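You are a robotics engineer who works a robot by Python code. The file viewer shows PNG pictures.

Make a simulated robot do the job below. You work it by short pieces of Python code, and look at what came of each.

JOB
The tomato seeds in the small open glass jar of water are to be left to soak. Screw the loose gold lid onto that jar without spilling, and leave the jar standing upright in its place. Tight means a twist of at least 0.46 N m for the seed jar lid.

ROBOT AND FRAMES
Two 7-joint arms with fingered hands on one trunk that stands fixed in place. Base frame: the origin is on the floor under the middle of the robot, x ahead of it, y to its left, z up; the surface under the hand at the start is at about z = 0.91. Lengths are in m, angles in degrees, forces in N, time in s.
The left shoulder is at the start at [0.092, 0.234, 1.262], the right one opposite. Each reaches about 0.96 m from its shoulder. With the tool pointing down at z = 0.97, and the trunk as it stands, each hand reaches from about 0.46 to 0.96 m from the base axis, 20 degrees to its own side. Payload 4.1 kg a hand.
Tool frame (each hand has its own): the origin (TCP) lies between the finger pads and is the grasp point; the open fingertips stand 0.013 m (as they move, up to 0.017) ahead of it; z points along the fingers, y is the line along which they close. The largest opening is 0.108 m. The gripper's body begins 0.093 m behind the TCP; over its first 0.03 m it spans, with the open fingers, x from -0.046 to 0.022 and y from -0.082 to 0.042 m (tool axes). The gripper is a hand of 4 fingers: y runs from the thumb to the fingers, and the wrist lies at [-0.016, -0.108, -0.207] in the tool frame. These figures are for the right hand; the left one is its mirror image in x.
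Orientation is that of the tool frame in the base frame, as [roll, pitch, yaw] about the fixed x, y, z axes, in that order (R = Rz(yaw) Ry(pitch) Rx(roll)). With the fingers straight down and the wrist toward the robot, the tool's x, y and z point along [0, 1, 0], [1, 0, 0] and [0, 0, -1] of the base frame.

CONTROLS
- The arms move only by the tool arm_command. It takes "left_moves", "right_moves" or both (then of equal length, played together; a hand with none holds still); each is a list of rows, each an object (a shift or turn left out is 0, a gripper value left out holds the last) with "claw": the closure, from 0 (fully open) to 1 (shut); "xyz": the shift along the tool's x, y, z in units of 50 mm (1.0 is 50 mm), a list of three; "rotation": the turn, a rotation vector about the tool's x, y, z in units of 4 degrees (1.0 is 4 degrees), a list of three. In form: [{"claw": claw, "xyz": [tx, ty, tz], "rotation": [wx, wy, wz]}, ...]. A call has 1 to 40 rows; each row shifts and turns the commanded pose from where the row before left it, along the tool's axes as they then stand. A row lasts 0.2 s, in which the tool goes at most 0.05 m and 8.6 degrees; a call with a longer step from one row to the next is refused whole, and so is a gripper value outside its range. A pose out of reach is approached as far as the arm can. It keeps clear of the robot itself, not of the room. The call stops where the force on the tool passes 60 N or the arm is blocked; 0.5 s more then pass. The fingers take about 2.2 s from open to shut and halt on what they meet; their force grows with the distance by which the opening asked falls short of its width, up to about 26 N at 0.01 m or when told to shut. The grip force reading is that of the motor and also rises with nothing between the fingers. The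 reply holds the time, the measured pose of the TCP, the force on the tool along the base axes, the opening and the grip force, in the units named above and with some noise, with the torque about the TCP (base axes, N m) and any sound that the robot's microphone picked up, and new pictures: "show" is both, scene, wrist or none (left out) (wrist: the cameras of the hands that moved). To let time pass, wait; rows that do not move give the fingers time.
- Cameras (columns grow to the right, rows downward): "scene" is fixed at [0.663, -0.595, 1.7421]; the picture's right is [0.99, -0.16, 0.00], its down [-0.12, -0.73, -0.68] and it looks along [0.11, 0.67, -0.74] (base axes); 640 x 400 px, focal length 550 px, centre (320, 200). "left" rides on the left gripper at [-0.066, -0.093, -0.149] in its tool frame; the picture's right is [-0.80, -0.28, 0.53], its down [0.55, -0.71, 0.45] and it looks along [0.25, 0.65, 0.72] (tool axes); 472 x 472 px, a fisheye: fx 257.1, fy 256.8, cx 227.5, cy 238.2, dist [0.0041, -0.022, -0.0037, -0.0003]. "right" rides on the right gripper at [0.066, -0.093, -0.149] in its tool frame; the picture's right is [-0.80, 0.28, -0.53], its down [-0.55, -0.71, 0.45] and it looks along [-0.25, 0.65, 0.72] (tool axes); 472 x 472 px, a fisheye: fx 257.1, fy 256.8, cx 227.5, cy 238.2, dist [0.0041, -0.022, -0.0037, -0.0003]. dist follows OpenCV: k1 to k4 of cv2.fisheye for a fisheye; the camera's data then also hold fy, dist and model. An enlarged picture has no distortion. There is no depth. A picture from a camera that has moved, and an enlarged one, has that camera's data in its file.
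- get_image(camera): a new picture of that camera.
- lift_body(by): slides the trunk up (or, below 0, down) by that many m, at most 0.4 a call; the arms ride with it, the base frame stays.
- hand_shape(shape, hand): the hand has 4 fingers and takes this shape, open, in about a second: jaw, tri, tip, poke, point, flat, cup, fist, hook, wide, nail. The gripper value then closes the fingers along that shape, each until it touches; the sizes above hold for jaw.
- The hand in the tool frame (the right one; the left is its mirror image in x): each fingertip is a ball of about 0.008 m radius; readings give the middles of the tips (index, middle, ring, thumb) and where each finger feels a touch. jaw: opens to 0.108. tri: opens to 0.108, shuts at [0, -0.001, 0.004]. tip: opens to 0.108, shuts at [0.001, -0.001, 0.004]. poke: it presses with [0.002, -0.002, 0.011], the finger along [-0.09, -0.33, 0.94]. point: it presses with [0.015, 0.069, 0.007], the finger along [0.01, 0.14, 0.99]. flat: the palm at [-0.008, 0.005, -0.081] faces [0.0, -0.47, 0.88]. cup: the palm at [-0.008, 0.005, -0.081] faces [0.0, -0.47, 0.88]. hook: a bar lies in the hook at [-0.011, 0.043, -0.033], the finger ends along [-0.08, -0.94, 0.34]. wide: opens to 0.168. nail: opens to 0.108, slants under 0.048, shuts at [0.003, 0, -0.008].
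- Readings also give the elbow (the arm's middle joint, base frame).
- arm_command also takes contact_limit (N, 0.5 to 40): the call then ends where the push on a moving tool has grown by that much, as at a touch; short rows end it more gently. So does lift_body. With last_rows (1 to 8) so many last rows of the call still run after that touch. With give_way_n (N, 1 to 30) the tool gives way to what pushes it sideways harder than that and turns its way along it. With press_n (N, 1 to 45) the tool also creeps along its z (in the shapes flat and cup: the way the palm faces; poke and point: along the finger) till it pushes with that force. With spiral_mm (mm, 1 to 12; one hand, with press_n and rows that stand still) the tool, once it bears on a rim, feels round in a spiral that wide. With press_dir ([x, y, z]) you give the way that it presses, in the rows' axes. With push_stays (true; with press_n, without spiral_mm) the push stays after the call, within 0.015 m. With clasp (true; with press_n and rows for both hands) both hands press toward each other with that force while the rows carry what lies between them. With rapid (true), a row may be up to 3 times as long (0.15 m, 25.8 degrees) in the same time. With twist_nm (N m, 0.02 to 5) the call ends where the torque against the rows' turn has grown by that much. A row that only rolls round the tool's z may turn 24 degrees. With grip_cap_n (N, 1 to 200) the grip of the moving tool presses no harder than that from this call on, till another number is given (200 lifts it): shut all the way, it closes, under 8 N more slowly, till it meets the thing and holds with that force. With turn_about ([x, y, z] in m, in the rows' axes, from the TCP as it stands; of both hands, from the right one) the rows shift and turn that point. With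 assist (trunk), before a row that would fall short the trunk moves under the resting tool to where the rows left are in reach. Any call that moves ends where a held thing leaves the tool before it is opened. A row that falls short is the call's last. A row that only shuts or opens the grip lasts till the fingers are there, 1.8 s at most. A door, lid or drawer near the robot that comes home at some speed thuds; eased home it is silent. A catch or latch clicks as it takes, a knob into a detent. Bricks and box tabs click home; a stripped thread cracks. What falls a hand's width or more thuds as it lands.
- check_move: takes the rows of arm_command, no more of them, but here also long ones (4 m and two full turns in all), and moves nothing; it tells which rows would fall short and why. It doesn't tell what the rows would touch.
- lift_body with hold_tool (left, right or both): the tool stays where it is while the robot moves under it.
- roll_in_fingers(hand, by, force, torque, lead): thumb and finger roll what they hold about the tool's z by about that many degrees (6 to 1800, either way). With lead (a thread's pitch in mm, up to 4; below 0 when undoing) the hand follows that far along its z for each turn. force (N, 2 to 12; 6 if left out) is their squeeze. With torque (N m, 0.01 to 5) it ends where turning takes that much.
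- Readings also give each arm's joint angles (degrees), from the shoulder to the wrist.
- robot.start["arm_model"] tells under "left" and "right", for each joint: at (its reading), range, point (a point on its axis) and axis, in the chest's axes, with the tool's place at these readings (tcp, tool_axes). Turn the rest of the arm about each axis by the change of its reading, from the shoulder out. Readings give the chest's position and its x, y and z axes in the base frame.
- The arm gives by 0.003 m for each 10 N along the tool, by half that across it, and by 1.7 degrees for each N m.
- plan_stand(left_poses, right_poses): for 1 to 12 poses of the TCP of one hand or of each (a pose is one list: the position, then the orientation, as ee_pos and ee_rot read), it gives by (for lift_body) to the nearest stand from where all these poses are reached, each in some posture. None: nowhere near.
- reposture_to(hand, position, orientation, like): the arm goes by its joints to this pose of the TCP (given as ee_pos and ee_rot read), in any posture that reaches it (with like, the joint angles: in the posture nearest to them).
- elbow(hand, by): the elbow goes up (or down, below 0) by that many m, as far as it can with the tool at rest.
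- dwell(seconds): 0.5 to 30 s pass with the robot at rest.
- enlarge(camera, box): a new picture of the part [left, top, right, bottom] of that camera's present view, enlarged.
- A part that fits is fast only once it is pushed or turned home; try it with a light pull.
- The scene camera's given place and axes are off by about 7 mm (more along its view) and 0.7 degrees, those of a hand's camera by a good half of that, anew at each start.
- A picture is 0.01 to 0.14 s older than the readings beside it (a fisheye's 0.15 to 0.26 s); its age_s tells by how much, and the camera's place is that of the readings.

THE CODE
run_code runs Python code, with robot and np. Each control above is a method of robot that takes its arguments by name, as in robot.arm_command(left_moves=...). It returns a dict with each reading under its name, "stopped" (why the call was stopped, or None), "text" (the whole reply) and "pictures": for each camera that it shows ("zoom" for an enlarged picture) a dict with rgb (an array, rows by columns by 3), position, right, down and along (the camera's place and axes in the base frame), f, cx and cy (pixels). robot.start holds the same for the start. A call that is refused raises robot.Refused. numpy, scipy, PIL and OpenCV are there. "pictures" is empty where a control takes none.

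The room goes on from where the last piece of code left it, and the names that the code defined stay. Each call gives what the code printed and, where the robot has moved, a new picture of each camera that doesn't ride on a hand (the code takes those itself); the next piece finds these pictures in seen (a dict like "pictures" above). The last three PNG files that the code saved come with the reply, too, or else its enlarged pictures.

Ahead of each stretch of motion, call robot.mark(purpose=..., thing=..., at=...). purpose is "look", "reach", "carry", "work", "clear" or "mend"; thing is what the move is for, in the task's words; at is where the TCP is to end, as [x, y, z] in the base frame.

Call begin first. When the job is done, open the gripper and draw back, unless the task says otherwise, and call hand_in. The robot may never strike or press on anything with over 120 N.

Request:
begin()

```text
The code runs in /workdir/runs/start0.
t: 0.0
left_ee_pos: [0.6246, 0.1552, 1.2332]
left_ee_rot: [-179.9, -0.1, 90.0]
left_contact_force: [0.3, 1.1, -0.8]
left_moment: [0.01, 0.02, 0.02]
left_opening: 0.1073
left_finger_force: 0.0
left_shape: jaw
left_fingertips: [[-0.0101, 0.0609, 0.0038], [0.0103, 0.061, 0.0041], [0.028, 0.0621, 0.0001], [0.0063, -0.0606, 0.0025]]
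left_joint angles: [83.0, 59.8, -51.9, 122.2, 69.9, -96.5, 76.0]
left_elbow: [0.3899, 0.4686, 1.3153]
right_ee_pos: [0.5504, -0.3885, 1.2153]
right_ee_rot: [-180.0, 0.0, 90.0]
right_contact_force: [-0.2, -0.4, 0.1]
right_moment: [-0.01, 0.01, 0.01]
right_opening: 0.1076
right_finger_force: 0.1
right_shape: jaw
right_fingertips: [[0.0095, 0.0612, 0.0046], [-0.0096, 0.0629, 0.0044], [-0.0283, 0.062, 0.0], [-0.007, -0.0612, 0.0025]]
right_joint angles: [43.1, 89.1, -15.4, 129.1, 79.8, -84.4, 52.0]
right_elbow: [0.1938, -0.605, 1.289]
trunk travel left (down, up): [-0.75, 0.19]
chest position: [0.0052, -0.0003, 1.2424]
chest axes: [[1.0, -0.0002, -0.0037], [0.0002, 1.0, 0.0009], [0.0037, -0.0009, 1.0]]
at 0 s; pictures: scene
```

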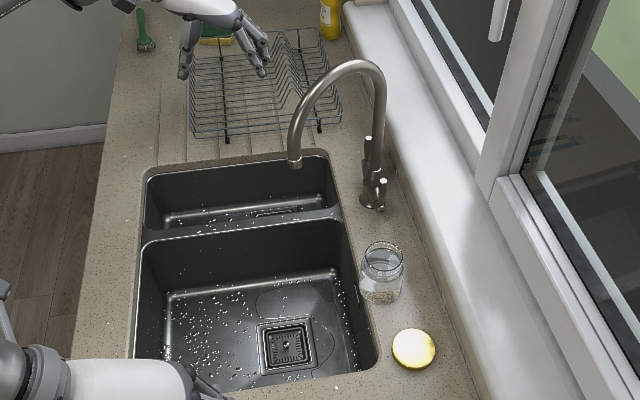

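```python
import numpy as np, json
from PIL import Image
print({k:(v if k not in('pictures','text') else '...') for k,v in robot.start.items()})
for c,p in robot.start['pictures'].items():
    print(c,{k:v for k,v in p.items() if k!='rgb'})
z=robot.enlarge(camera='scene',box=[340,225,460,385])
print({k:v for k,v in z['pictures']['zoom'].items() if k!='rgb'}, z['pictures']['zoom']['rgb'].shape)
Image.fromarray(z['pictures']['zoom']['rgb']).save('z0.png')
L=robot.get_image(camera='left'); R=robot.get_image(camera='right')
Image.fromarray(L['pictures']['left']['rgb']).save('l0.png')
Image.fromarray(R['pictures']['right']['rgb']).save('r0.png')
print({k:v for k,v in R['pictures']['right'].items() if k!='rgb'})
```

```text
{'stopped': None, 'text': '...', 't': 0.0, 'left_ee_pos': [0.6246, 0.1552, 1.2332], 'left_ee_rot': [-179.9, -0.1, 90.0], 'left_contact_force': [0.3, 1.1, -0.8], 'left_moment': [0.01, 0.02, 0.02], 'left_opening': 0.1073, 'left_finger_force': 0.0, 'left_shape': 'jaw', 'left_fingertips': [[-0.0101, 0.0609, 0.0038], [0.0103, 0.061, 0.0041], [0.028, 0.0621, 0.0001], [0.0063, -0.0606, 0.0025]], 'left_joint angles': [83.0, 59.8, -51.9, 122.2, 69.9, -96.5, 76.0], 'left_elbow': [0.3899, 0.4686, 1.3153], 'right_ee_pos': [0.5504, -0.3885, 1.2153], 'right_ee_rot': [-180.0, 0.0, 90.0], 'right_contact_force': [-0.2, -0.4, 0.1], 'right_moment': [-0.01, 0.01, 0.01], 'right_opening': 0.1076, 'right_finger_force': 0.1, 'right_shape': 'jaw', 'right_fingertips': [[0.0095, 0.0612, 0.0046], [-0.0096, 0.0629, 0.0044], [-0.0283, 0.062, 0.0], [-0.007, -0.0612, 0.0025]], 'right_joint angles': [43.1, 89.1, -15.4, 129.1, 79.8, -84.4, 52.0], 'right_elbow': [0.1938, -0.605, 1.289], 'trunk travel left (down, up)': [-0.75, 0.19], 'chest position': [0.0052, -0.0003, 1.2424], 'chest axes':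 [[1.0, -0.0002, -0.0037], [0.0002, 1.0, 0.0009], [0.0037, -0.0009, 1.0]], 'pictures': '...', 'arm_model': {'left': {'at': [82.96, 59.84, -51.92, 122.19, 69.9, -96.54, 75.96], 'range': [[-66.0, 170.0], [-23.0, 147.0], [-147.0, 147.0], [2.0, 144.0], [-164.0, 164.0], [-115.0, 115.0], [-172.0, 172.0]], 'point': [[0.0654, 0.1667, 0.0004], [0.0869, 0.2347, 0.0187], [0.1707, 0.3121, 0.032], [0.3853, 0.4703, 0.0743], [0.4278, 0.3745, 0.1085], [0.5055, 0.174, 0.2002], [0.5389, 0.1739, 0.1565]], 'axis': [[0.0011, -0.9556, -0.2947], [0.1191, -0.2925, 0.9488], [-0.7295, -0.674, -0.1162], [0.3217, -0.1882, -0.9279], [-0.1222, 0.9636, -0.2378], [-0.7712, -0.2431, -0.5884], [-0.6068, 0.0009, 0.7949]], 'slides': [False, False, False, False, False, False, False], 'tcp': [0.615, 0.1576, -0.006], 'tool_axes': [[0.0002, 1.0, -0.001], [1.0, -0.0002, 0.0062], [0.0062, -0.001, -1.0]]}, 'right': {'at': [43.07, 89.15, -15.36, 129.07, 79.81, -84.41, 51.98], 'range': [[-66.0, 170.0], [-23.0, 147.0], [-147.0, 147.0], [2.0, 144.0], [-164.0, 164.0], [-115.0, 115.0], [-172.0, 172.0]], 'point': [[0.0654, -0.1646, 0.0007], [0.0802, -0.2364, 0.0064], [0.1045, -0.3484, 0.014], [0.1887, -0.6029, 0.0455], [0.269, -0.5395, 0.0867], [0.4324, -0.4035, 0.1838], [0.4657, -0.4035, 0.1401]], 'axis': [[-0.0011, -0.9551, 0.2963], [-0.728, -0.2024, -0.655], [0.2113, -0.9752, 0.0665], [-0.4361, -0.0332, 0.8993], [0.546, 0.7847, 0.2937], [0.6269, -0.6152, 0.4781], [0.6063, -0.0001, -0.7952]], 'slides': [False, False, False, False, False, False, False], 'tcp': [0.5417, -0.3873, -0.0225], 'tool_axes': [[-0.0008, 1.0, -0.0007], [1.0, 0.0008, 0.0056], [0.0056, -0.0007, -1.0]]}}}
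scene {'position': array([ 0.663 , -0.595 ,  1.7421]), 'right': array([ 0.9872, -0.1593,  0.    ]), 'down': array([-0.1172, -0.7262, -0.6775]), 'along': array([ 0.1079,  0.6688, -0.7356]), 'f': 549.5, 'cx': 320.0, 'cy': 200.0, 'age_s': 0.039}
right {'position': array([ 0.4576, -0.3249,  1.3642]), 'right': array([ 0.285 , -0.7978,  0.5313]), 'down': array([-0.7057, -0.5498, -0.4469]), 'along': array([ 0.6487, -0.2476, -0.7197]), 'f': 257.1, 'cx': 227.5, 'cy': 238.2, 'fy': 256.8, 'dist': array([ 0.0041, -0.022 , -0.0037, -0.0003]), 'model': 'fisheye', 'age_s': 0.193}
left {'position': array([0.531 , 0.0896, 1.3802]), 'right': array([-0.2853, -0.796 , -0.5338]), 'down': array([-0.7053,  0.5516, -0.4455]), 'along': array([ 0.649 ,  0.2494, -0.7187]), 'f': 257.1, 'cx': 227.5, 'cy': 238.2, 'fy': 256.8, 'dist': array([ 0.0041, -0.022 , -0.0037, -0.0003]), 'model': 'fisheye', 'age_s': 0.252}
{'position': array([ 0.663 , -0.595 ,  1.7421]), 'right': array([ 0.9872, -0.1593,  0.    ]), 'down': array([-0.1172, -0.7262, -0.6775]), 'along': array([ 0.1079,  0.6688, -0.7356]), 'f': 1373.7, 'cx': 120.0, 'cy': -62.5, 'age_s': 0.039} (400, 640, 3)
{'position': array([ 0.4576, -0.3249,  1.3642]), 'right': array([ 0.285 , -0.7978,  0.5313]), 'down': array([-0.7057, -0.5498, -0.4469]), 'along': array([ 0.6487, -0.2476, -0.7197]), 'f': 257.1, 'cx': 227.5, 'cy': 238.2, 'fy': 256.8, 'dist': array([ 0.0041, -0.022 , -0.0037, -0.0003]), 'model': 'fisheye', 'age_s': 0.193}
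at 0 s; pictures: z0.png, l0.png, r0.png
```

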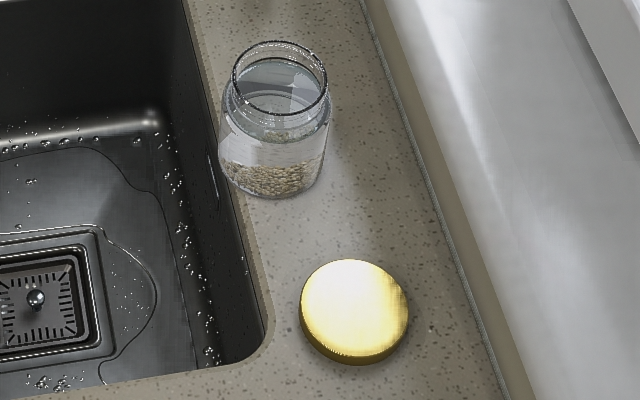

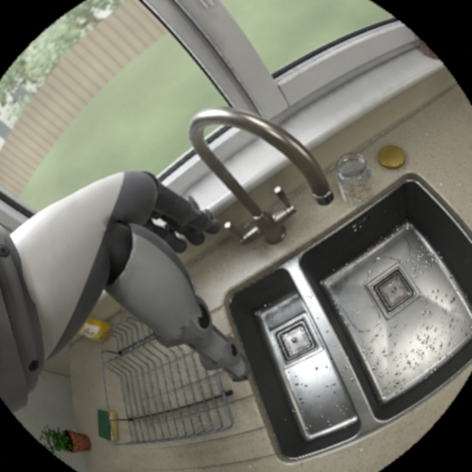

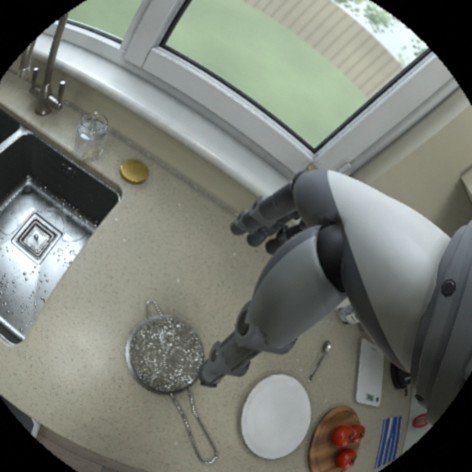

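```python
import cv2
P={}
def zoom(cam,box,name):
    z=robot.enlarge(camera=cam,box=box)['pictures']['zoom']
    P[name]=z
    Image.fromarray(z['rgb']).save(name+'.png')
    print(name,z['rgb'].shape,{k:(np.round(v,4).tolist() if not isinstance(v,str) else v) for k,v in z.items() if k!='rgb'})
    return z
zoom('scene',[335,235,440,310],'sj')
zoom('left',[325,125,420,220],'lj')
zoom('right',[62,100,157,195],'rj')
```

```text
sj (400, 640, 3) {'position': [0.663, -0.595, 1.7421], 'right': [0.9872, -0.1593, 0.0], 'down': [-0.1172, -0.7262, -0.6775], 'along': [0.1079, 0.6688, -0.7356], 'f': 2930.6, 'cx': -40.0, 'cy': -186.7, 'age_s': 0.039}
lj (472, 472, 3) {'position': [0.531, 0.0896, 1.3802], 'right': [-0.2853, -0.796, -0.5338], 'down': [-0.7053, 0.5516, -0.4455], 'along': [0.649, 0.2494, -0.7187], 'f': 735.4, 'cx': -293.6, 'cy': 488.6, 'age_s': 0.252}
rj (472, 472, 3) {'position': [0.4576, -0.3249, 1.3642], 'right': [0.285, -0.7978, 0.5313], 'down': [-0.7057, -0.5498, -0.4469], 'along': [0.6487, -0.2476, -0.7197], 'f': 807.4, 'cx': 701.1, 'cy': 599.4, 'age_s': 0.193}
at 0 s; pictures: sj.png, lj.png, rj.png
```

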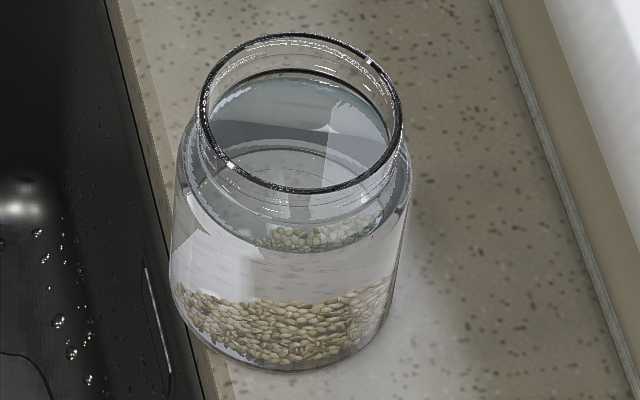

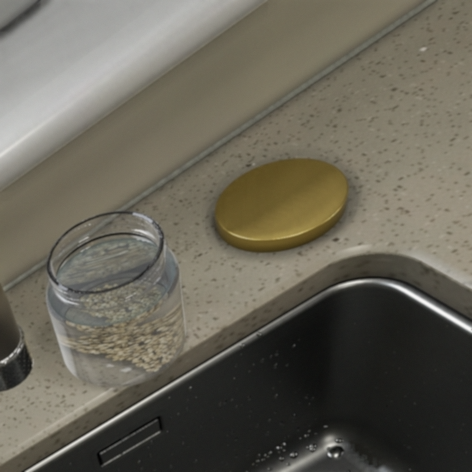

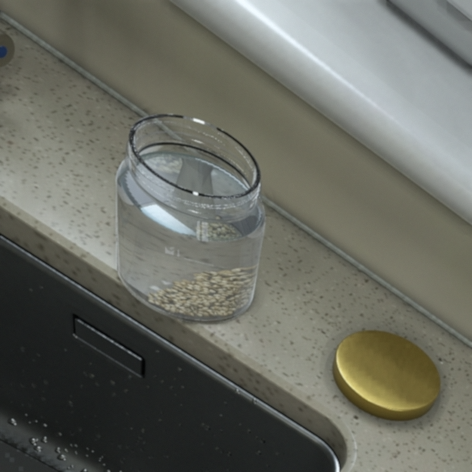

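```python
def ray(p,u,v):
    if p.get('model')=='fisheye':
        K=np.array([[p['f'],0,p['cx']],[0,p['fy'],p['cy']],[0,0,1]])
        q=cv2.fisheye.undistortPoints(np.array([[[u,v]]],float),K,np.array(p['dist'],float).reshape(4,1))[0,0]
        a,b=q
    else:
        a,b=(u-p['cx'])/p['f'],(v-p['cy'])/p['f']
    d=a*np.array(p['right'])+b*np.array(p['down'])+np.array(p['along'])
    return np.array(p['position']),d/np.linalg.norm(d)
def proj(p,X):
    X=np.atleast_2d(X)-np.array(p['position'])
    c=np.stack([X@p['right'],X@p['down'],X@p['along']],1)
    if p.get('model')=='fisheye':
        r=np.hypot(c[:,0],c[:,1]); th=np.arctan2(r,c[:,2]); k=p['dist']
        td=th*(1+k[0]*th**2+k[1]*th**4+k[2]*th**6+k[3]*th**8)
        return np.stack([p['f']*td*c[:,0]/r+p['cx'],p['fy']*td*c[:,1]/r+p['cy']],1)
    return np.stack([p['f']*c[:,0]/c[:,2]+p['cx'],p['f']*c[:,1]/c[:,2]+p['cy']],1)
def onz(p,u,v,z):
    o,d=ray(p,u,v); return o+d*(z-o[2])/d[2]
def tri(rays):
    A=np.zeros((3,3));b=np.zeros(3)
    for o,d in rays:
        M=np.eye(3)-np.outer(d,d);A+=M;b+=M@o
    X=np.linalg.solve(A,b)
    return X,[round(float(np.linalg.norm(np.cross(X-o,d))),4) for o,d in rays]
print('rim',tri([ray(P['sj'],301,112),ray(P['lj'],106,252),ray(P['rj'],194,156)]))
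P['z0']=z['pictures']['zoom']
print('lid',tri([ray(P['z0'],354,308),ray(P['lj'],282,199),ray(P['rj'],388,370)]))
zoom('scene',[380,320,447,376],'sl')
zoom('left',[372,137,412,177],'ll')
zoom('right',[114,150,154,190],'rl')
```

```text
rim (array([ 0.85321359, -0.06813813,  0.9965582 ]), [0.0071, 0.0032, 0.0043])
lid (array([ 0.87866647, -0.19796504,  0.91166132]), [0.0072, 0.0042, 0.0036])
sl (400, 640, 3) {'position': [0.663, -0.595, 1.7421], 'right': [0.9872, -0.1593, 0.0], 'down': [-0.1172, -0.7262, -0.6775], 'along': [0.1079, 0.6688, -0.7356], 'f': 3925.0, 'cx': -347.9, 'cy': -857.1, 'age_s': 0.039}
ll (472, 472, 3) {'position': [0.531, 0.0896, 1.3802], 'right': [-0.2853, -0.796, -0.5338], 'down': [-0.7053, 0.5516, -0.4455], 'along': [0.649, 0.2494, -0.7187], 'f': 1546.7, 'cx': -998.5, 'cy': 851.3, 'age_s': 0.252}
rl (472, 472, 3) {'position': [0.4576, -0.3249, 1.3642], 'right': [0.285, -0.7978, 0.5313], 'down': [-0.7057, -0.5498, -0.4469], 'along': [0.6487, -0.2476, -0.7197], 'f': 1760.8, 'cx': 933.3, 'cy': 746.8, 'age_s': 0.193}
at 0 s; pictures: sl.png, ll.png, rl.png
```

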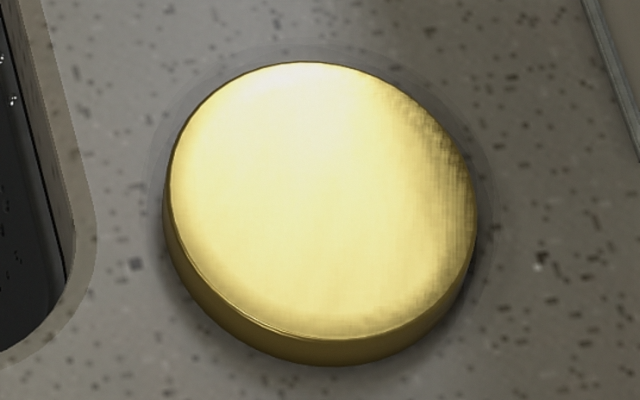

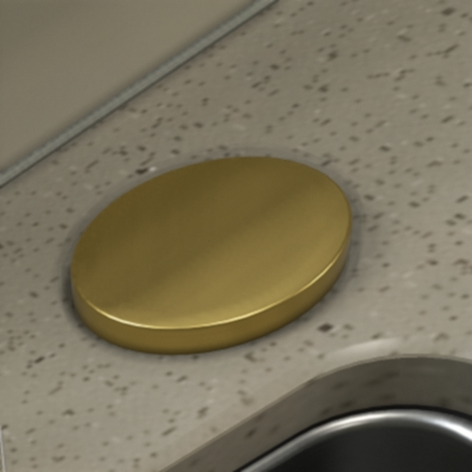

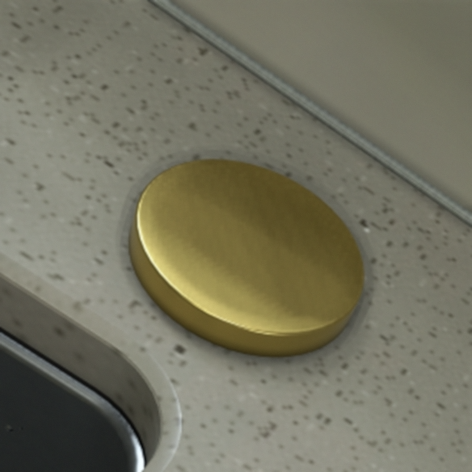

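```python
from scipy.optimize import least_squares
def circ_on(p,pts,z):
    X=np.array([onz(p,u,v,z) for u,v in pts])
    r=least_squares(lambda q:np.hypot(X[:,0]-q[0],X[:,1]-q[1])-q[2],[X[:,0].mean(),X[:,1].mean(),0.03])
    return np.round(r.x,4),round(float(np.std(r.fun)),5)
lidtop={'sl':[(169,190),(185,125),(240,75),(305,61),(380,79),(440,125),(476,205),(460,280),(400,330),(340,339),(260,321),(195,265)],
'll':[(72,265),(100,212),(170,169),(250,156),(320,174),(351,220),(335,262),(260,310),(170,328),(100,313)],
'rl':[(138,215),(160,175),(210,159),(280,177),(340,222),(364,280),(340,320),(280,334),(210,315),(155,265)]}
lidbot={'sl':[(165,235),(200,310),(260,352),(330,366),(400,351)],'ll':[(75,310),(110,342),(170,354),(250,339),(320,299)],'rl':[(130,250),(160,303),(220,344),(280,356),(325,346)]}
for z_ in (0.91,0.92,0.925):
  for k in lidtop: print(z_,k,circ_on(P[k],lidtop[k],z_))
for k in lidtop:
    c,_=circ_on(P[k],lidtop[k],0.92)
    best=min(np.arange(0.89,0.92,0.0002),key=lambda z:np.sum((np.array([np.linalg.norm(onz(P[k],u,v,z)[:2]-c[:2]) for u,v in lidbot[k]])-c[2])**2))
    print(k,'h',0.92-best)
rim={'sj':[(199,110),(215,65),(255,38),(295,32),(350,44),(390,78),(403,120),(390,160),(350,186),(305,193),(255,183),(215,153)],
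'lj':[(47,268),(60,238),(95,216),(125,211),(155,222),(164,243),(150,272),(115,289),(80,293),(57,285)],
'rj':[(129,140),(137,121),(165,114),(200,120),(240,143),(260,175),(250,193),(220,197),(180,190),(145,168)]}
for z_ in (0.99,1.0,1.01):
  for k in rim: print(z_,k,circ_on(P[k],rim[k],z_))
P['s0']=robot.start['pictures']['scene'];P['l0']=L['pictures']['left'];P['r0']=R['pictures']['right']
zoom('scene',[270,50,430,230],'st')
zoom('left',[180,90,350,260],'lt')
zoom('right',[0,5,130,135],'rt')
```

```text
0.91 sl (array([ 0.8851, -0.1901,  0.0352]), 0.00019)
0.91 ll (array([ 0.877 , -0.1987,  0.0348]), 0.00043)
0.91 rl (array([ 0.8786, -0.2016,  0.0348]), 0.00038)
0.92 sl (array([ 0.8825, -0.195 ,  0.0348]), 0.00019)
0.92 ll (array([ 0.8697, -0.1926,  0.034 ]), 0.00042)
0.92 rl (array([ 0.8693, -0.2044,  0.034 ]), 0.00037)
0.925 sl (array([ 0.8811, -0.1974,  0.0346]), 0.00019)
0.925 ll (array([ 0.866 , -0.1895,  0.0337]), 0.00041)
0.925 rl (array([ 0.8647, -0.2057,  0.0336]), 0.00037)
sl h 0.013200000000001877
ll h 0.011400000000002075
rl h 0.010800000000002141
0.99 sj (array([ 0.8601, -0.056 ,  0.0323]), 0.00031)
0.99 lj (array([ 0.8571, -0.0721,  0.0318]), 0.00055)
0.99 rj (array([ 0.8558, -0.0683,  0.0318]), 0.00055)
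1.0 sj (array([ 0.8575, -0.0632,  0.0319]), 0.0003)
1.0 lj (array([ 0.8487, -0.068 ,  0.031 ]), 0.00053)
1.0 rj (array([ 0.8452, -0.0752,  0.031 ]), 0.00053)
1.01 sj (array([ 0.8549, -0.0703,  0.0315]), 0.0003)
1.01 lj (array([ 0.8404, -0.0638,  0.0301]), 0.00052)
1.01 rj (array([ 0.8346, -0.082 ,  0.0301]), 0.00052)
st (400, 640, 3) {'position': [0.663, -0.595, 1.7421], 'right': [0.9872, -0.1593, 0.0], 'down': [-0.1172, -0.7262, -0.6775], 'along': [0.1079, 0.6688, -0.7356], 'f': 1221.1, 'cx': 253.3, 'cy': 333.3, 'age_s': 0.039}
lt (472, 472, 3) {'position': [0.531, 0.0896, 1.3802], 'right': [-0.2853, -0.796, -0.5338], 'down': [-0.7053, 0.5516, -0.4455], 'along': [0.649, 0.2494, -0.7187], 'f': 579.5, 'cx': 124.5, 'cy': 418.3, 'age_s': 0.252}
rt (472, 472, 3) {'position': [0.4576, -0.3249, 1.3642], 'right': [0.285, -0.7978, 0.5313], 'down': [-0.7057, -0.5498, -0.4469], 'along': [0.6487, -0.2476, -0.7197], 'f': 274.3, 'cx': 588.0, 'cy': 588.0, 'age_s': 0.193}
at 0 s; pictures: st.png, lt.png, rt.png
```

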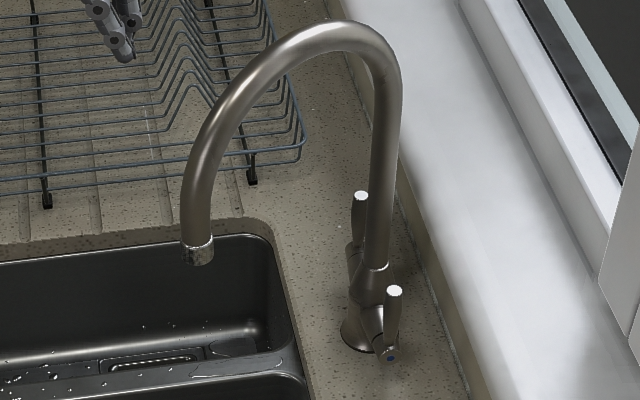

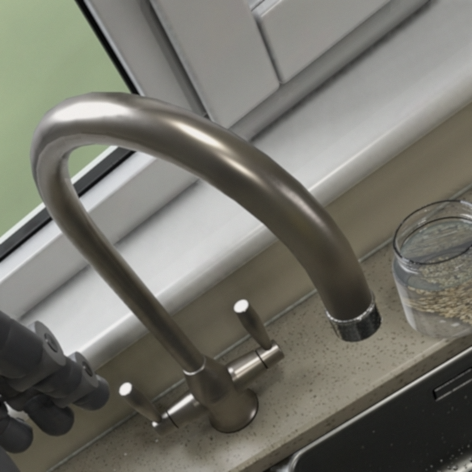

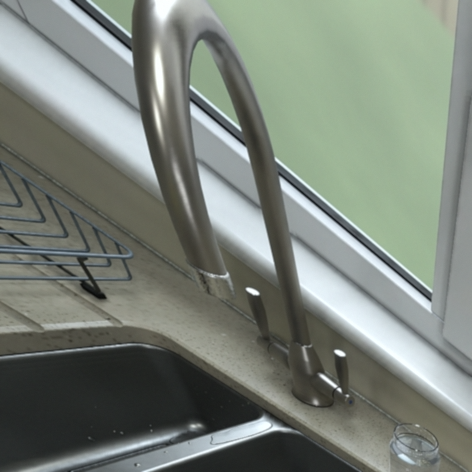

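```python
pts={'h_near':{'st':(394,291),'lt':(241,306),'rt':(340,353)},
'h_far':{'st':(361,195),'lt':(125,389),'rt':(253,292)},
'spout':{'st':(198,250),'lt':(355,322),'rt':(215,280)},
'collar':{'st':(377,264),'lt':(195,367),'rt':(301,343)},
'base':{'st':(365,332),'lt':(234,411),'rt':(314,394)},
'hub_end':{'st':(390,354),'lt':(280,353),'rt':(349,399)},
}
for k,v in pts.items():
    X,e=tri([ray(P[c],*uv) for c,uv in v.items()]);print(k,np.round(X,4),e)
s=P['s0']
# counter/backsplash line
for uv in [(391,165),(425,255),(476,395)]: print('wall foot',np.round(onz(s,*uv,0.905),3))
for uv in [(372,330),(345,210),(380,362),(362,375),(140,240),(132,350)]: print('sink edge',np.round(onz(s,*uv,0.905),3))
# arc of spout in vertical plane thru base & spout
b=tri([ray(P[c],*uv) for c,uv in pts['collar'].items()])[0]; sp=tri([ray(P[c],*uv) for c,uv in pts['spout'].items()])[0]
n=np.cross(sp-b,[0,0,1]);n/=np.linalg.norm(n)
for uv in [(197,210),(210,140),(250,75),(300,42),(340,35),(375,52),(389,90),(384,160)]:
    o,d=ray(P['st'],*uv);print('arc',np.round(o+d*((b-o)@n)/(d@n),3))
Image.fromarray(s['rgb']).resize((1280,800),Image.LANCZOS).save('s0.png')
Image.fromarray(P['r0']['rgb']).resize((944,944),Image.LANCZOS).save('r0b.png')
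Image.fromarray(P['l0']['rgb']).resize((944,944),Image.LANCZOS).save('l0b.png')
```

```text
h_near [0.8887 0.0837 1.0172] [0.0071, 0.0027, 0.0057]
h_far [0.8896 0.2091 1.0131] [0.0078, 0.0037, 0.0075]
spout [0.7244 0.0443 1.1288] [0.0045, 0.0021, 0.0028]
collar [0.8907 0.1483 0.9853] [0.0079, 0.0036, 0.0061]
base [0.8871 0.145  0.9027] [0.0063, 0.0019, 0.0046]
hub_end [0.8885 0.0783 0.9427] [0.009, 0.0056, 0.0037]
wall foot [0.957 0.245 0.905]
wall foot [ 0.96  -0.006  0.905]
wall foot [ 0.96  -0.281  0.905]
sink edge [ 0.825 -0.145  0.905]
sink edge [0.832 0.131 0.905]
sink edge [ 0.825 -0.204  0.905]
sink edge [ 0.791 -0.221  0.905]
sink edge [0.424 0.118 0.905]
sink edge [ 0.425 -0.118  0.905]
arc [0.726 0.046 1.172]
arc [0.738 0.053 1.226]
arc [0.768 0.072 1.262]
arc [0.806 0.096 1.268]
arc [0.839 0.116 1.257]
arc [0.871 0.136 1.226]
arc [0.887 0.146 1.183]
arc [0.889 0.148 1.113]
at 0 s; pictures: s0.png, r0b.png, l0b.png
```

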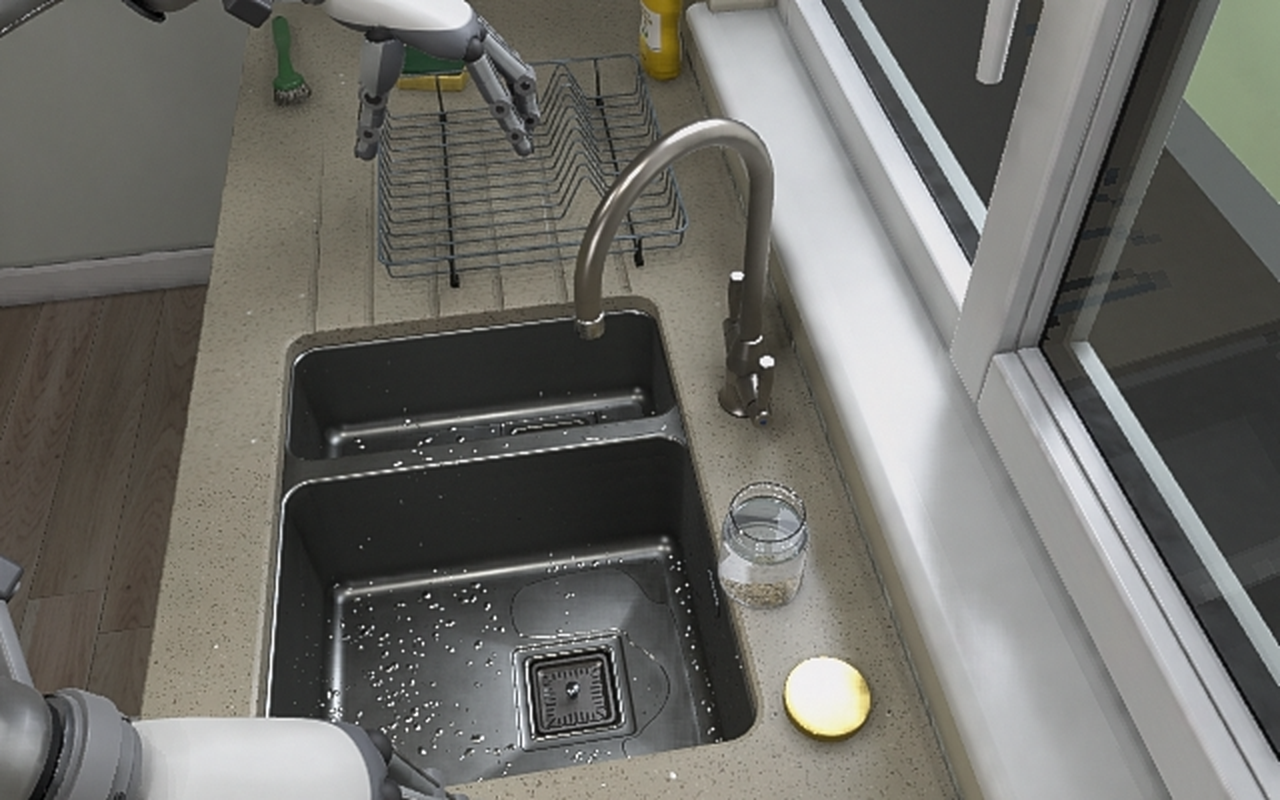

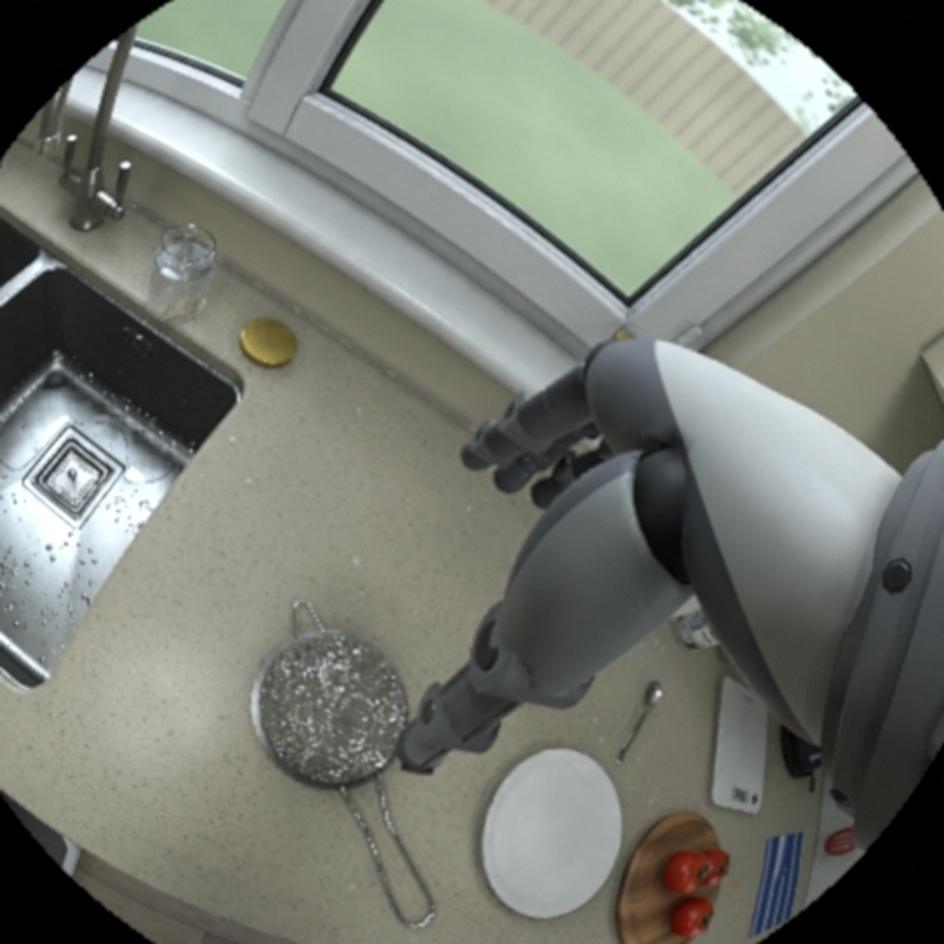

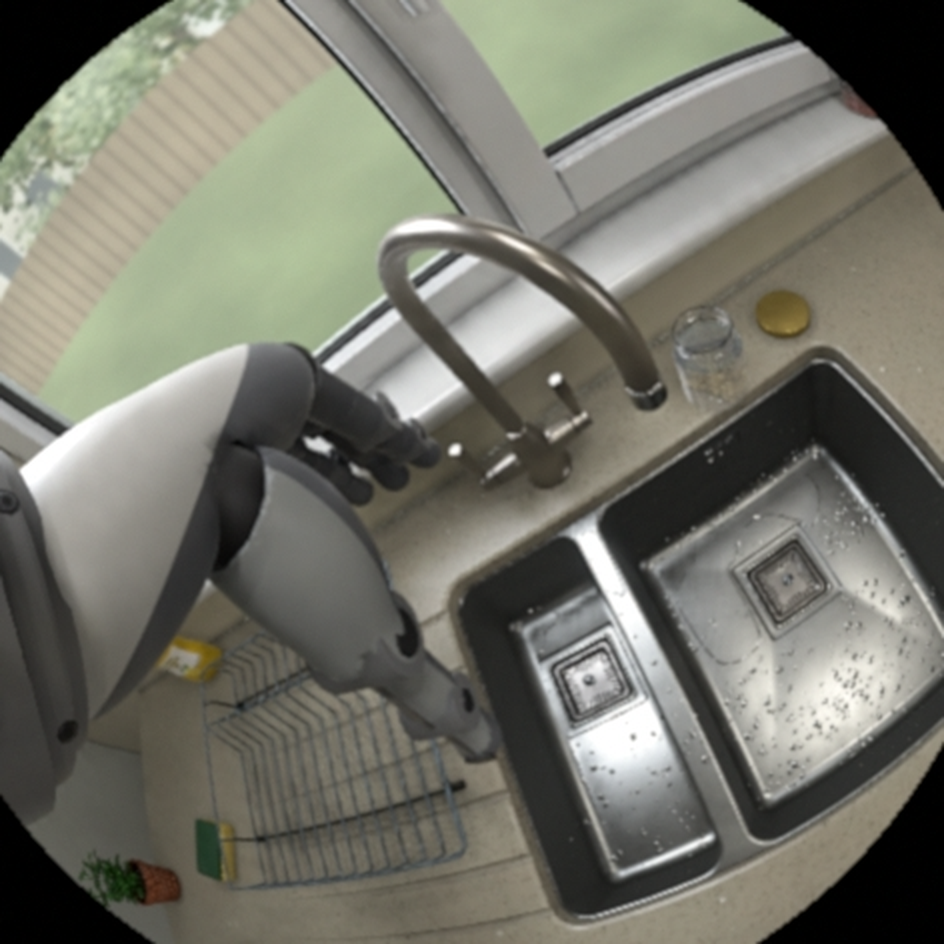

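```python
zoom('scene',[335,0,435,62],'sc')
zoom('scene',[380,220,640,400],'ss')
zoom('right',[100,80,260,240],'rs')
```

```text
sc (400, 640, 3) {'position': [0.663, -0.595, 1.7421], 'right': [0.9872, -0.1593, 0.0], 'down': [-0.1172, -0.7262, -0.6775], 'along': [0.1079, 0.6688, -0.7356], 'f': 3516.8, 'cx': -96.0, 'cy': 1280.0, 'age_s': 0.039}
ss (400, 640, 3) {'position': [0.663, -0.595, 1.7421], 'right': [0.9872, -0.1593, 0.0], 'down': [-0.1172, -0.7262, -0.6775], 'along': [0.1079, 0.6688, -0.7356], 'f': 1221.1, 'cx': -71.1, 'cy': -44.4, 'age_s': 0.039}
rs (472, 472, 3) {'position': [0.4576, -0.3249, 1.3642], 'right': [0.285, -0.7978, 0.5313], 'down': [-0.7057, -0.5498, -0.4469], 'along': [0.6487, -0.2476, -0.7197], 'f': 586.5, 'cx': 380.9, 'cy': 467.2, 'age_s': 0.193}
at 0 s; pictures: sc.png, ss.png, rs.png
```

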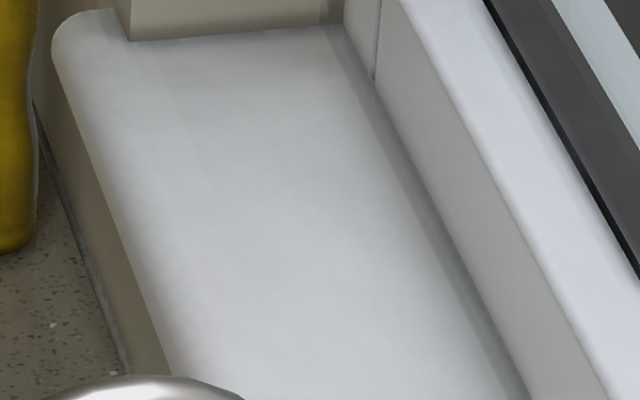

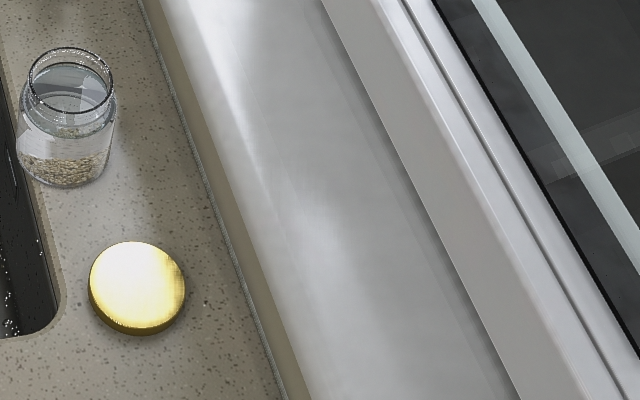

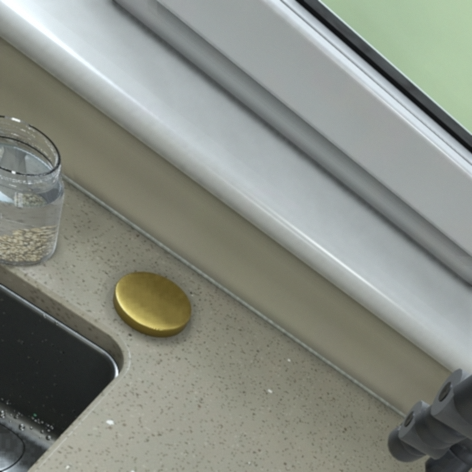

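```python
def xz_line(p,u,v):
    o,d=ray(p,u,v); return [round(float(o[0]+d[0]*(z-o[2])/d[2]),4) for z in (0.905,0.97,1.0,1.03)]
print('nose silhouette: x at z=.905,.97,1.0,1.03')
for c,uv in [('ss',(163,10)),('ss',(235,200)),('ss',(310,395)),('sc',(55,60)),('sc',(172,375)),('rs',(0,38)),('rs',(230,213)),('rs',(430,367)),('lj',(0,190)),('lj',(262,3))]:
    print(c,uv,xz_line(P[c],*uv))
print('wall foot')
for c,uv in [('ss',(143,10)),('ss',(213,200)),('ss',(284,395)),('rs',(70,180)),('rs',(230,293)),('rs',(400,413)),('lj',(0,288)),('lj',(430,2))]:
    print(c,uv,xz_line(P[c],*uv))
print('wall-sill corner', [ (z,np.round(onz(P['sc'],130,41,z),3)) for z in (0.97,1.0,1.03)])
print('frame foot')
for c,uv in [('ss',(325,10)),('ss',(520,395)),('rs',(130,5)),('rs',(465,272))]:
    print(c,uv,xz_line(P[c],*uv))
# jar outline overlays
def circle(c,r,z,n=90):
    t=np.linspace(0,2*np.pi,n);return np.stack([c[0]+r*np.cos(t),c[1]+r*np.sin(t),np.full(n,z)],1)
def overlay(p,curves,name,scale=2):
    im=cv2.resize(np.ascontiguousarray(p['rgb']),None,fx=scale,fy=scale,interpolation=cv2.INTER_CUBIC)
    for X,col in curves:
        q=(proj(p,X)+0.5)*scale-0.5
        for a in q: cv2.circle(im,(int(round(a[0])),int(round(a[1]))),1,col,-1)
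    Image.fromarray(im).save(name)
for k in ('sj','rj','lj'):
    c,_=circ_on(P[k],rim[k],0.993)
    s_=c[2]/0.0317
    overlay(P[k],[(circle(c,c[2],0.993),(255,0,0)),(circle(c,c[2],0.978),(255,255,0)),(circle(c,0.0375*s_,0.968),(0,255,0)),(circle(c,0.0375*s_,0.915),(0,255,255)),(circle(c,0.033*s_,0.908),(255,0,255))],'o_'+k+'.png')
```

```text
nose silhouette: x at z=.905,.97,1.0,1.03
ss (163, 10) [0.9821, 0.9573, 0.9459, 0.9345]
ss (235, 200) [0.9819, 0.9572, 0.9457, 0.9343]
ss (310, 395) [0.9825, 0.9577, 0.9463, 0.9348]
sc (55, 60) [0.9823, 0.9575, 0.9461, 0.9346]
sc (172, 375) [0.9811, 0.9564, 0.945, 0.9336]
rs (0, 38) [1.0676, 0.9813, 0.9414, 0.9016]
rs (230, 213) [1.0682, 0.9818, 0.9419, 0.902]
rs (430, 367) [1.0657, 0.9797, 0.9399, 0.9002]
lj (0, 190) [1.0508, 0.9797, 0.9469, 0.9141]
lj (262, 3) [1.0472, 0.9766, 0.944, 0.9114]
wall foot
ss (143, 10) [0.9645, 0.941, 0.9302, 0.9194]
ss (213, 200) [0.9648, 0.9414, 0.9306, 0.9198]
ss (284, 395) [0.9646, 0.9411, 0.9303, 0.9195]
rs (70, 180) [0.9524, 0.8824, 0.85, 0.8177]
rs (230, 293) [0.9557, 0.8852, 0.8527, 0.8201]
rs (400, 413) [0.9599, 0.8888, 0.856, 0.8232]
lj (0, 288) [0.9576, 0.8993, 0.8723, 0.8454]
lj (430, 2) [0.949, 0.8918, 0.8655, 0.8391]
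wall-sill corner [(0.97, array([0.993, 0.826, 0.97 ])), (1.0, array([0.981, 0.771, 1.   ])), (1.03, array([0.968, 0.715, 1.03 ]))]
frame foot
ss (325, 10) [1.1253, 1.0894, 1.0728, 1.0563]
ss (520, 395) [1.1276, 1.0915, 1.0749, 1.0582]
rs (130, 5) [1.2936, 1.1753, 1.1207, 1.0661]
rs (465, 272) [1.3156, 1.1941, 1.1381, 1.082]
at 0 s; pictures: o_sj.png, o_rj.png, o_lj.png
```

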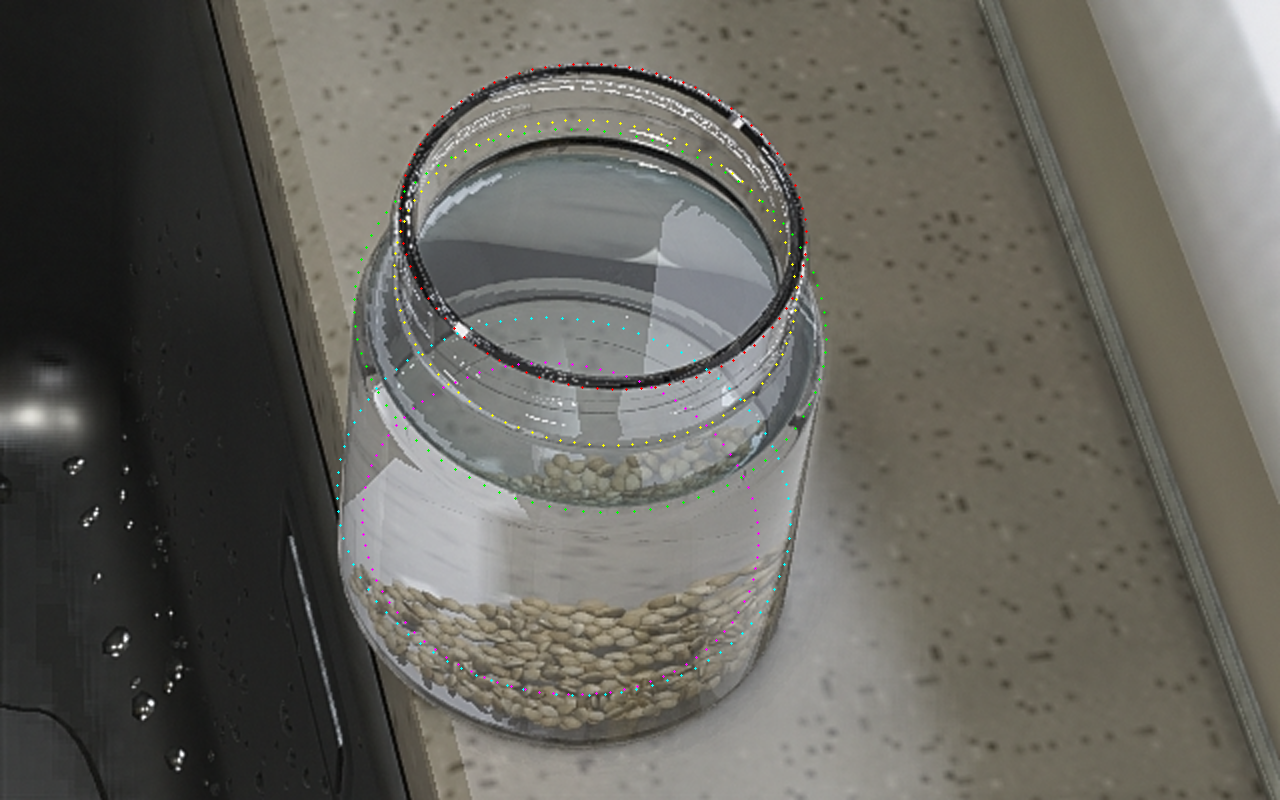

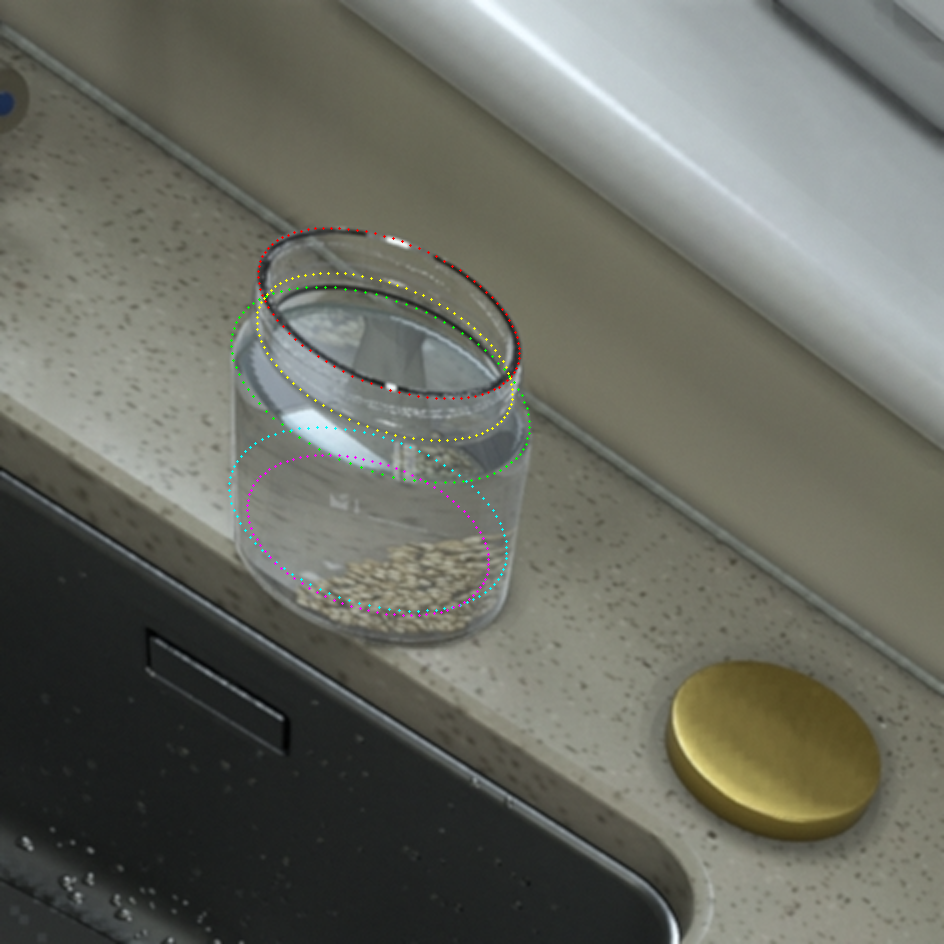

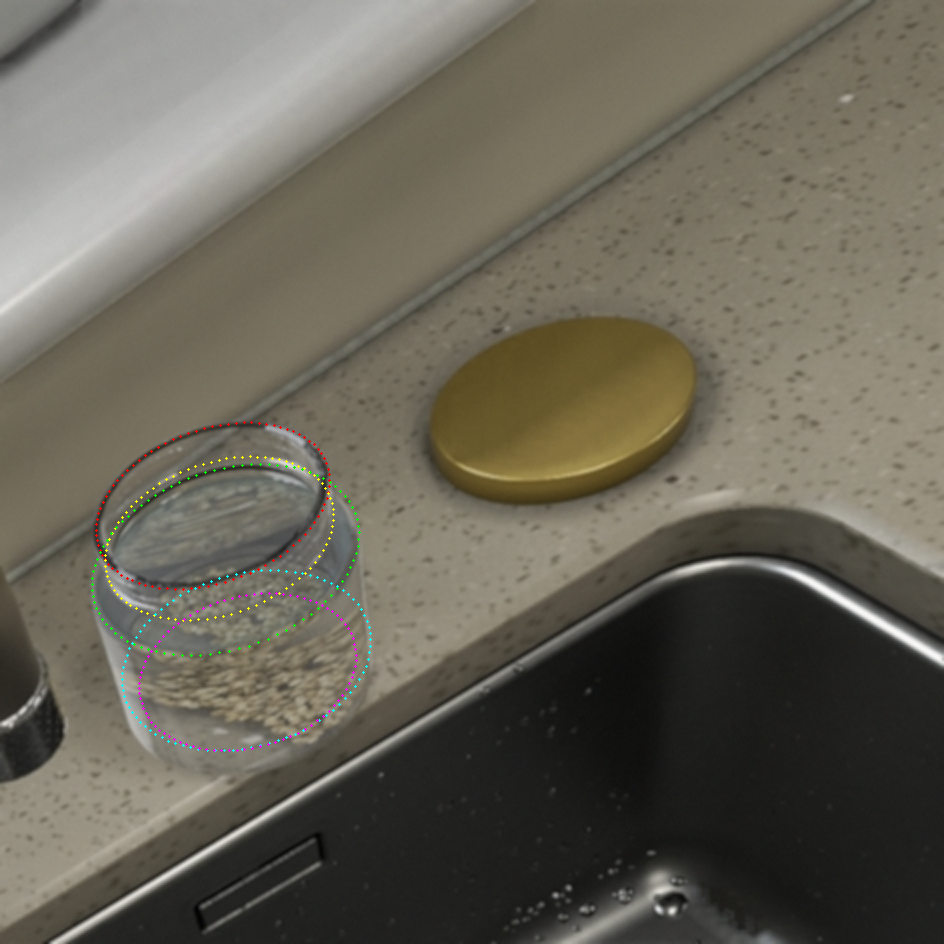

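```python
from scipy.spatial.transform import Rotation as Rot, Slerp
def Rm(rpy): return Rot.from_euler('xyz',rpy,degrees=True).as_matrix()
def rpy(R): return Rot.from_matrix(R).as_euler('xyz',degrees=True)
def Rdown(yaw): return Rm([180,0,yaw])
def Rside(az,pitch):
    a,p=np.radians([az,pitch])
    z=np.array([np.cos(a)*np.cos(p),np.sin(a)*np.cos(p),-np.sin(p)])
    y=np.array([-np.sin(a),np.cos(a),0]); x=np.cross(y,z)
    return np.stack([x,y,z],1)
def row(p0,R0,p1,R1,claw=None):
    r={'xyz':(R0.T@(np.array(p1)-np.array(p0))/0.05).tolist(),'rotation':(np.degrees(Rot.from_matrix(R0.T@R1).as_rotvec())/4).tolist()}
    if claw is not None: r['claw']=float(claw)
    return r
state=dict(robot.start)
def pose(h): return np.array(state[h+'_ee_pos']),Rm(state[h+'_ee_rot'])
J=np.array([0.855,-0.068]); Lc=np.array([0.877,-0.198])
for yaw in (60,75,90,105,120,135,150,165):
    a=robot.plan_stand(right_poses=[[*J,0.995,180,0,yaw]])
    b=robot.plan_stand(right_poses=[[*Lc,0.915,180,0,yaw]])
    print(yaw,a['text'][:150].replace('\n',' '),'|',b['text'][:150].replace('\n',' '))
p0,R0=pose('right')
for yaw in (90,120,135,150):
    r=robot.check_move(right_moves=[row(p0,R0,[*J,0.995],Rdown(yaw))]);print(yaw,r['text'])
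p0,R0=pose('left')
r=robot.check_move(left_moves=[row(p0,R0,[*J,0.945],Rside(-30,8))]);print(r['text']); print(r.keys())
```

```text
60 by: None | by: None
75 by: 0.0 | by: -0.1
90 by: 0.0 | by: -0.1
105 by: 0.0 | by: None
120 by: None | by: None
135 by: None | by: None
150 by: None | by: None
165 by: None | by: None
90 every row is in reach
right fingertips at the last pose, as now bent (base frame): [[0.914, -0.059, 0.992], [0.915, -0.078, 0.992], [0.915, -0.096, 0.996], [0.792, -0.075, 0.994]]
120 every row is in reach
right fingertips at the last pose, as now bent (base frame): [[0.902, -0.029, 0.992], [0.912, -0.045, 0.992], [0.921, -0.061, 0.996], [0.804, -0.104, 0.994]]
135 every row is in reach
right fingertips at the last pose, as now bent (base frame): [[0.89, -0.018, 0.992], [0.904, -0.031, 0.992], [0.917, -0.044, 0.996], [0.815, -0.116, 0.994]]
150 every row is in reach
right fingertips at the last pose, as now bent (base frame): [[0.876, -0.01, 0.992], [0.893, -0.019, 0.992], [0.909, -0.028, 0.996], [0.829, -0.124, 0.994]]
left hand would fall short: row 1 (row 1: joint 7 at its end (1 is at the shoulder); short by 0.017 m and 4.0 degrees; another posture of the arm reaches the last pose; with assist the robot looks for a place from which the rows are in reach)
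left fingertips at the last pose, as now bent (base frame): [[0.889, -0.017, 0.954], [0.886, -0.016, 0.935], [0.881, -0.012, 0.918], [0.824, -0.121, 0.939]]
dict_keys(['stopped', 'text', 'left hand would fall short', 'left fingertips at the last pose, as now bent (base frame)', 'pictures'])
at 0 s; pictures: scene
```

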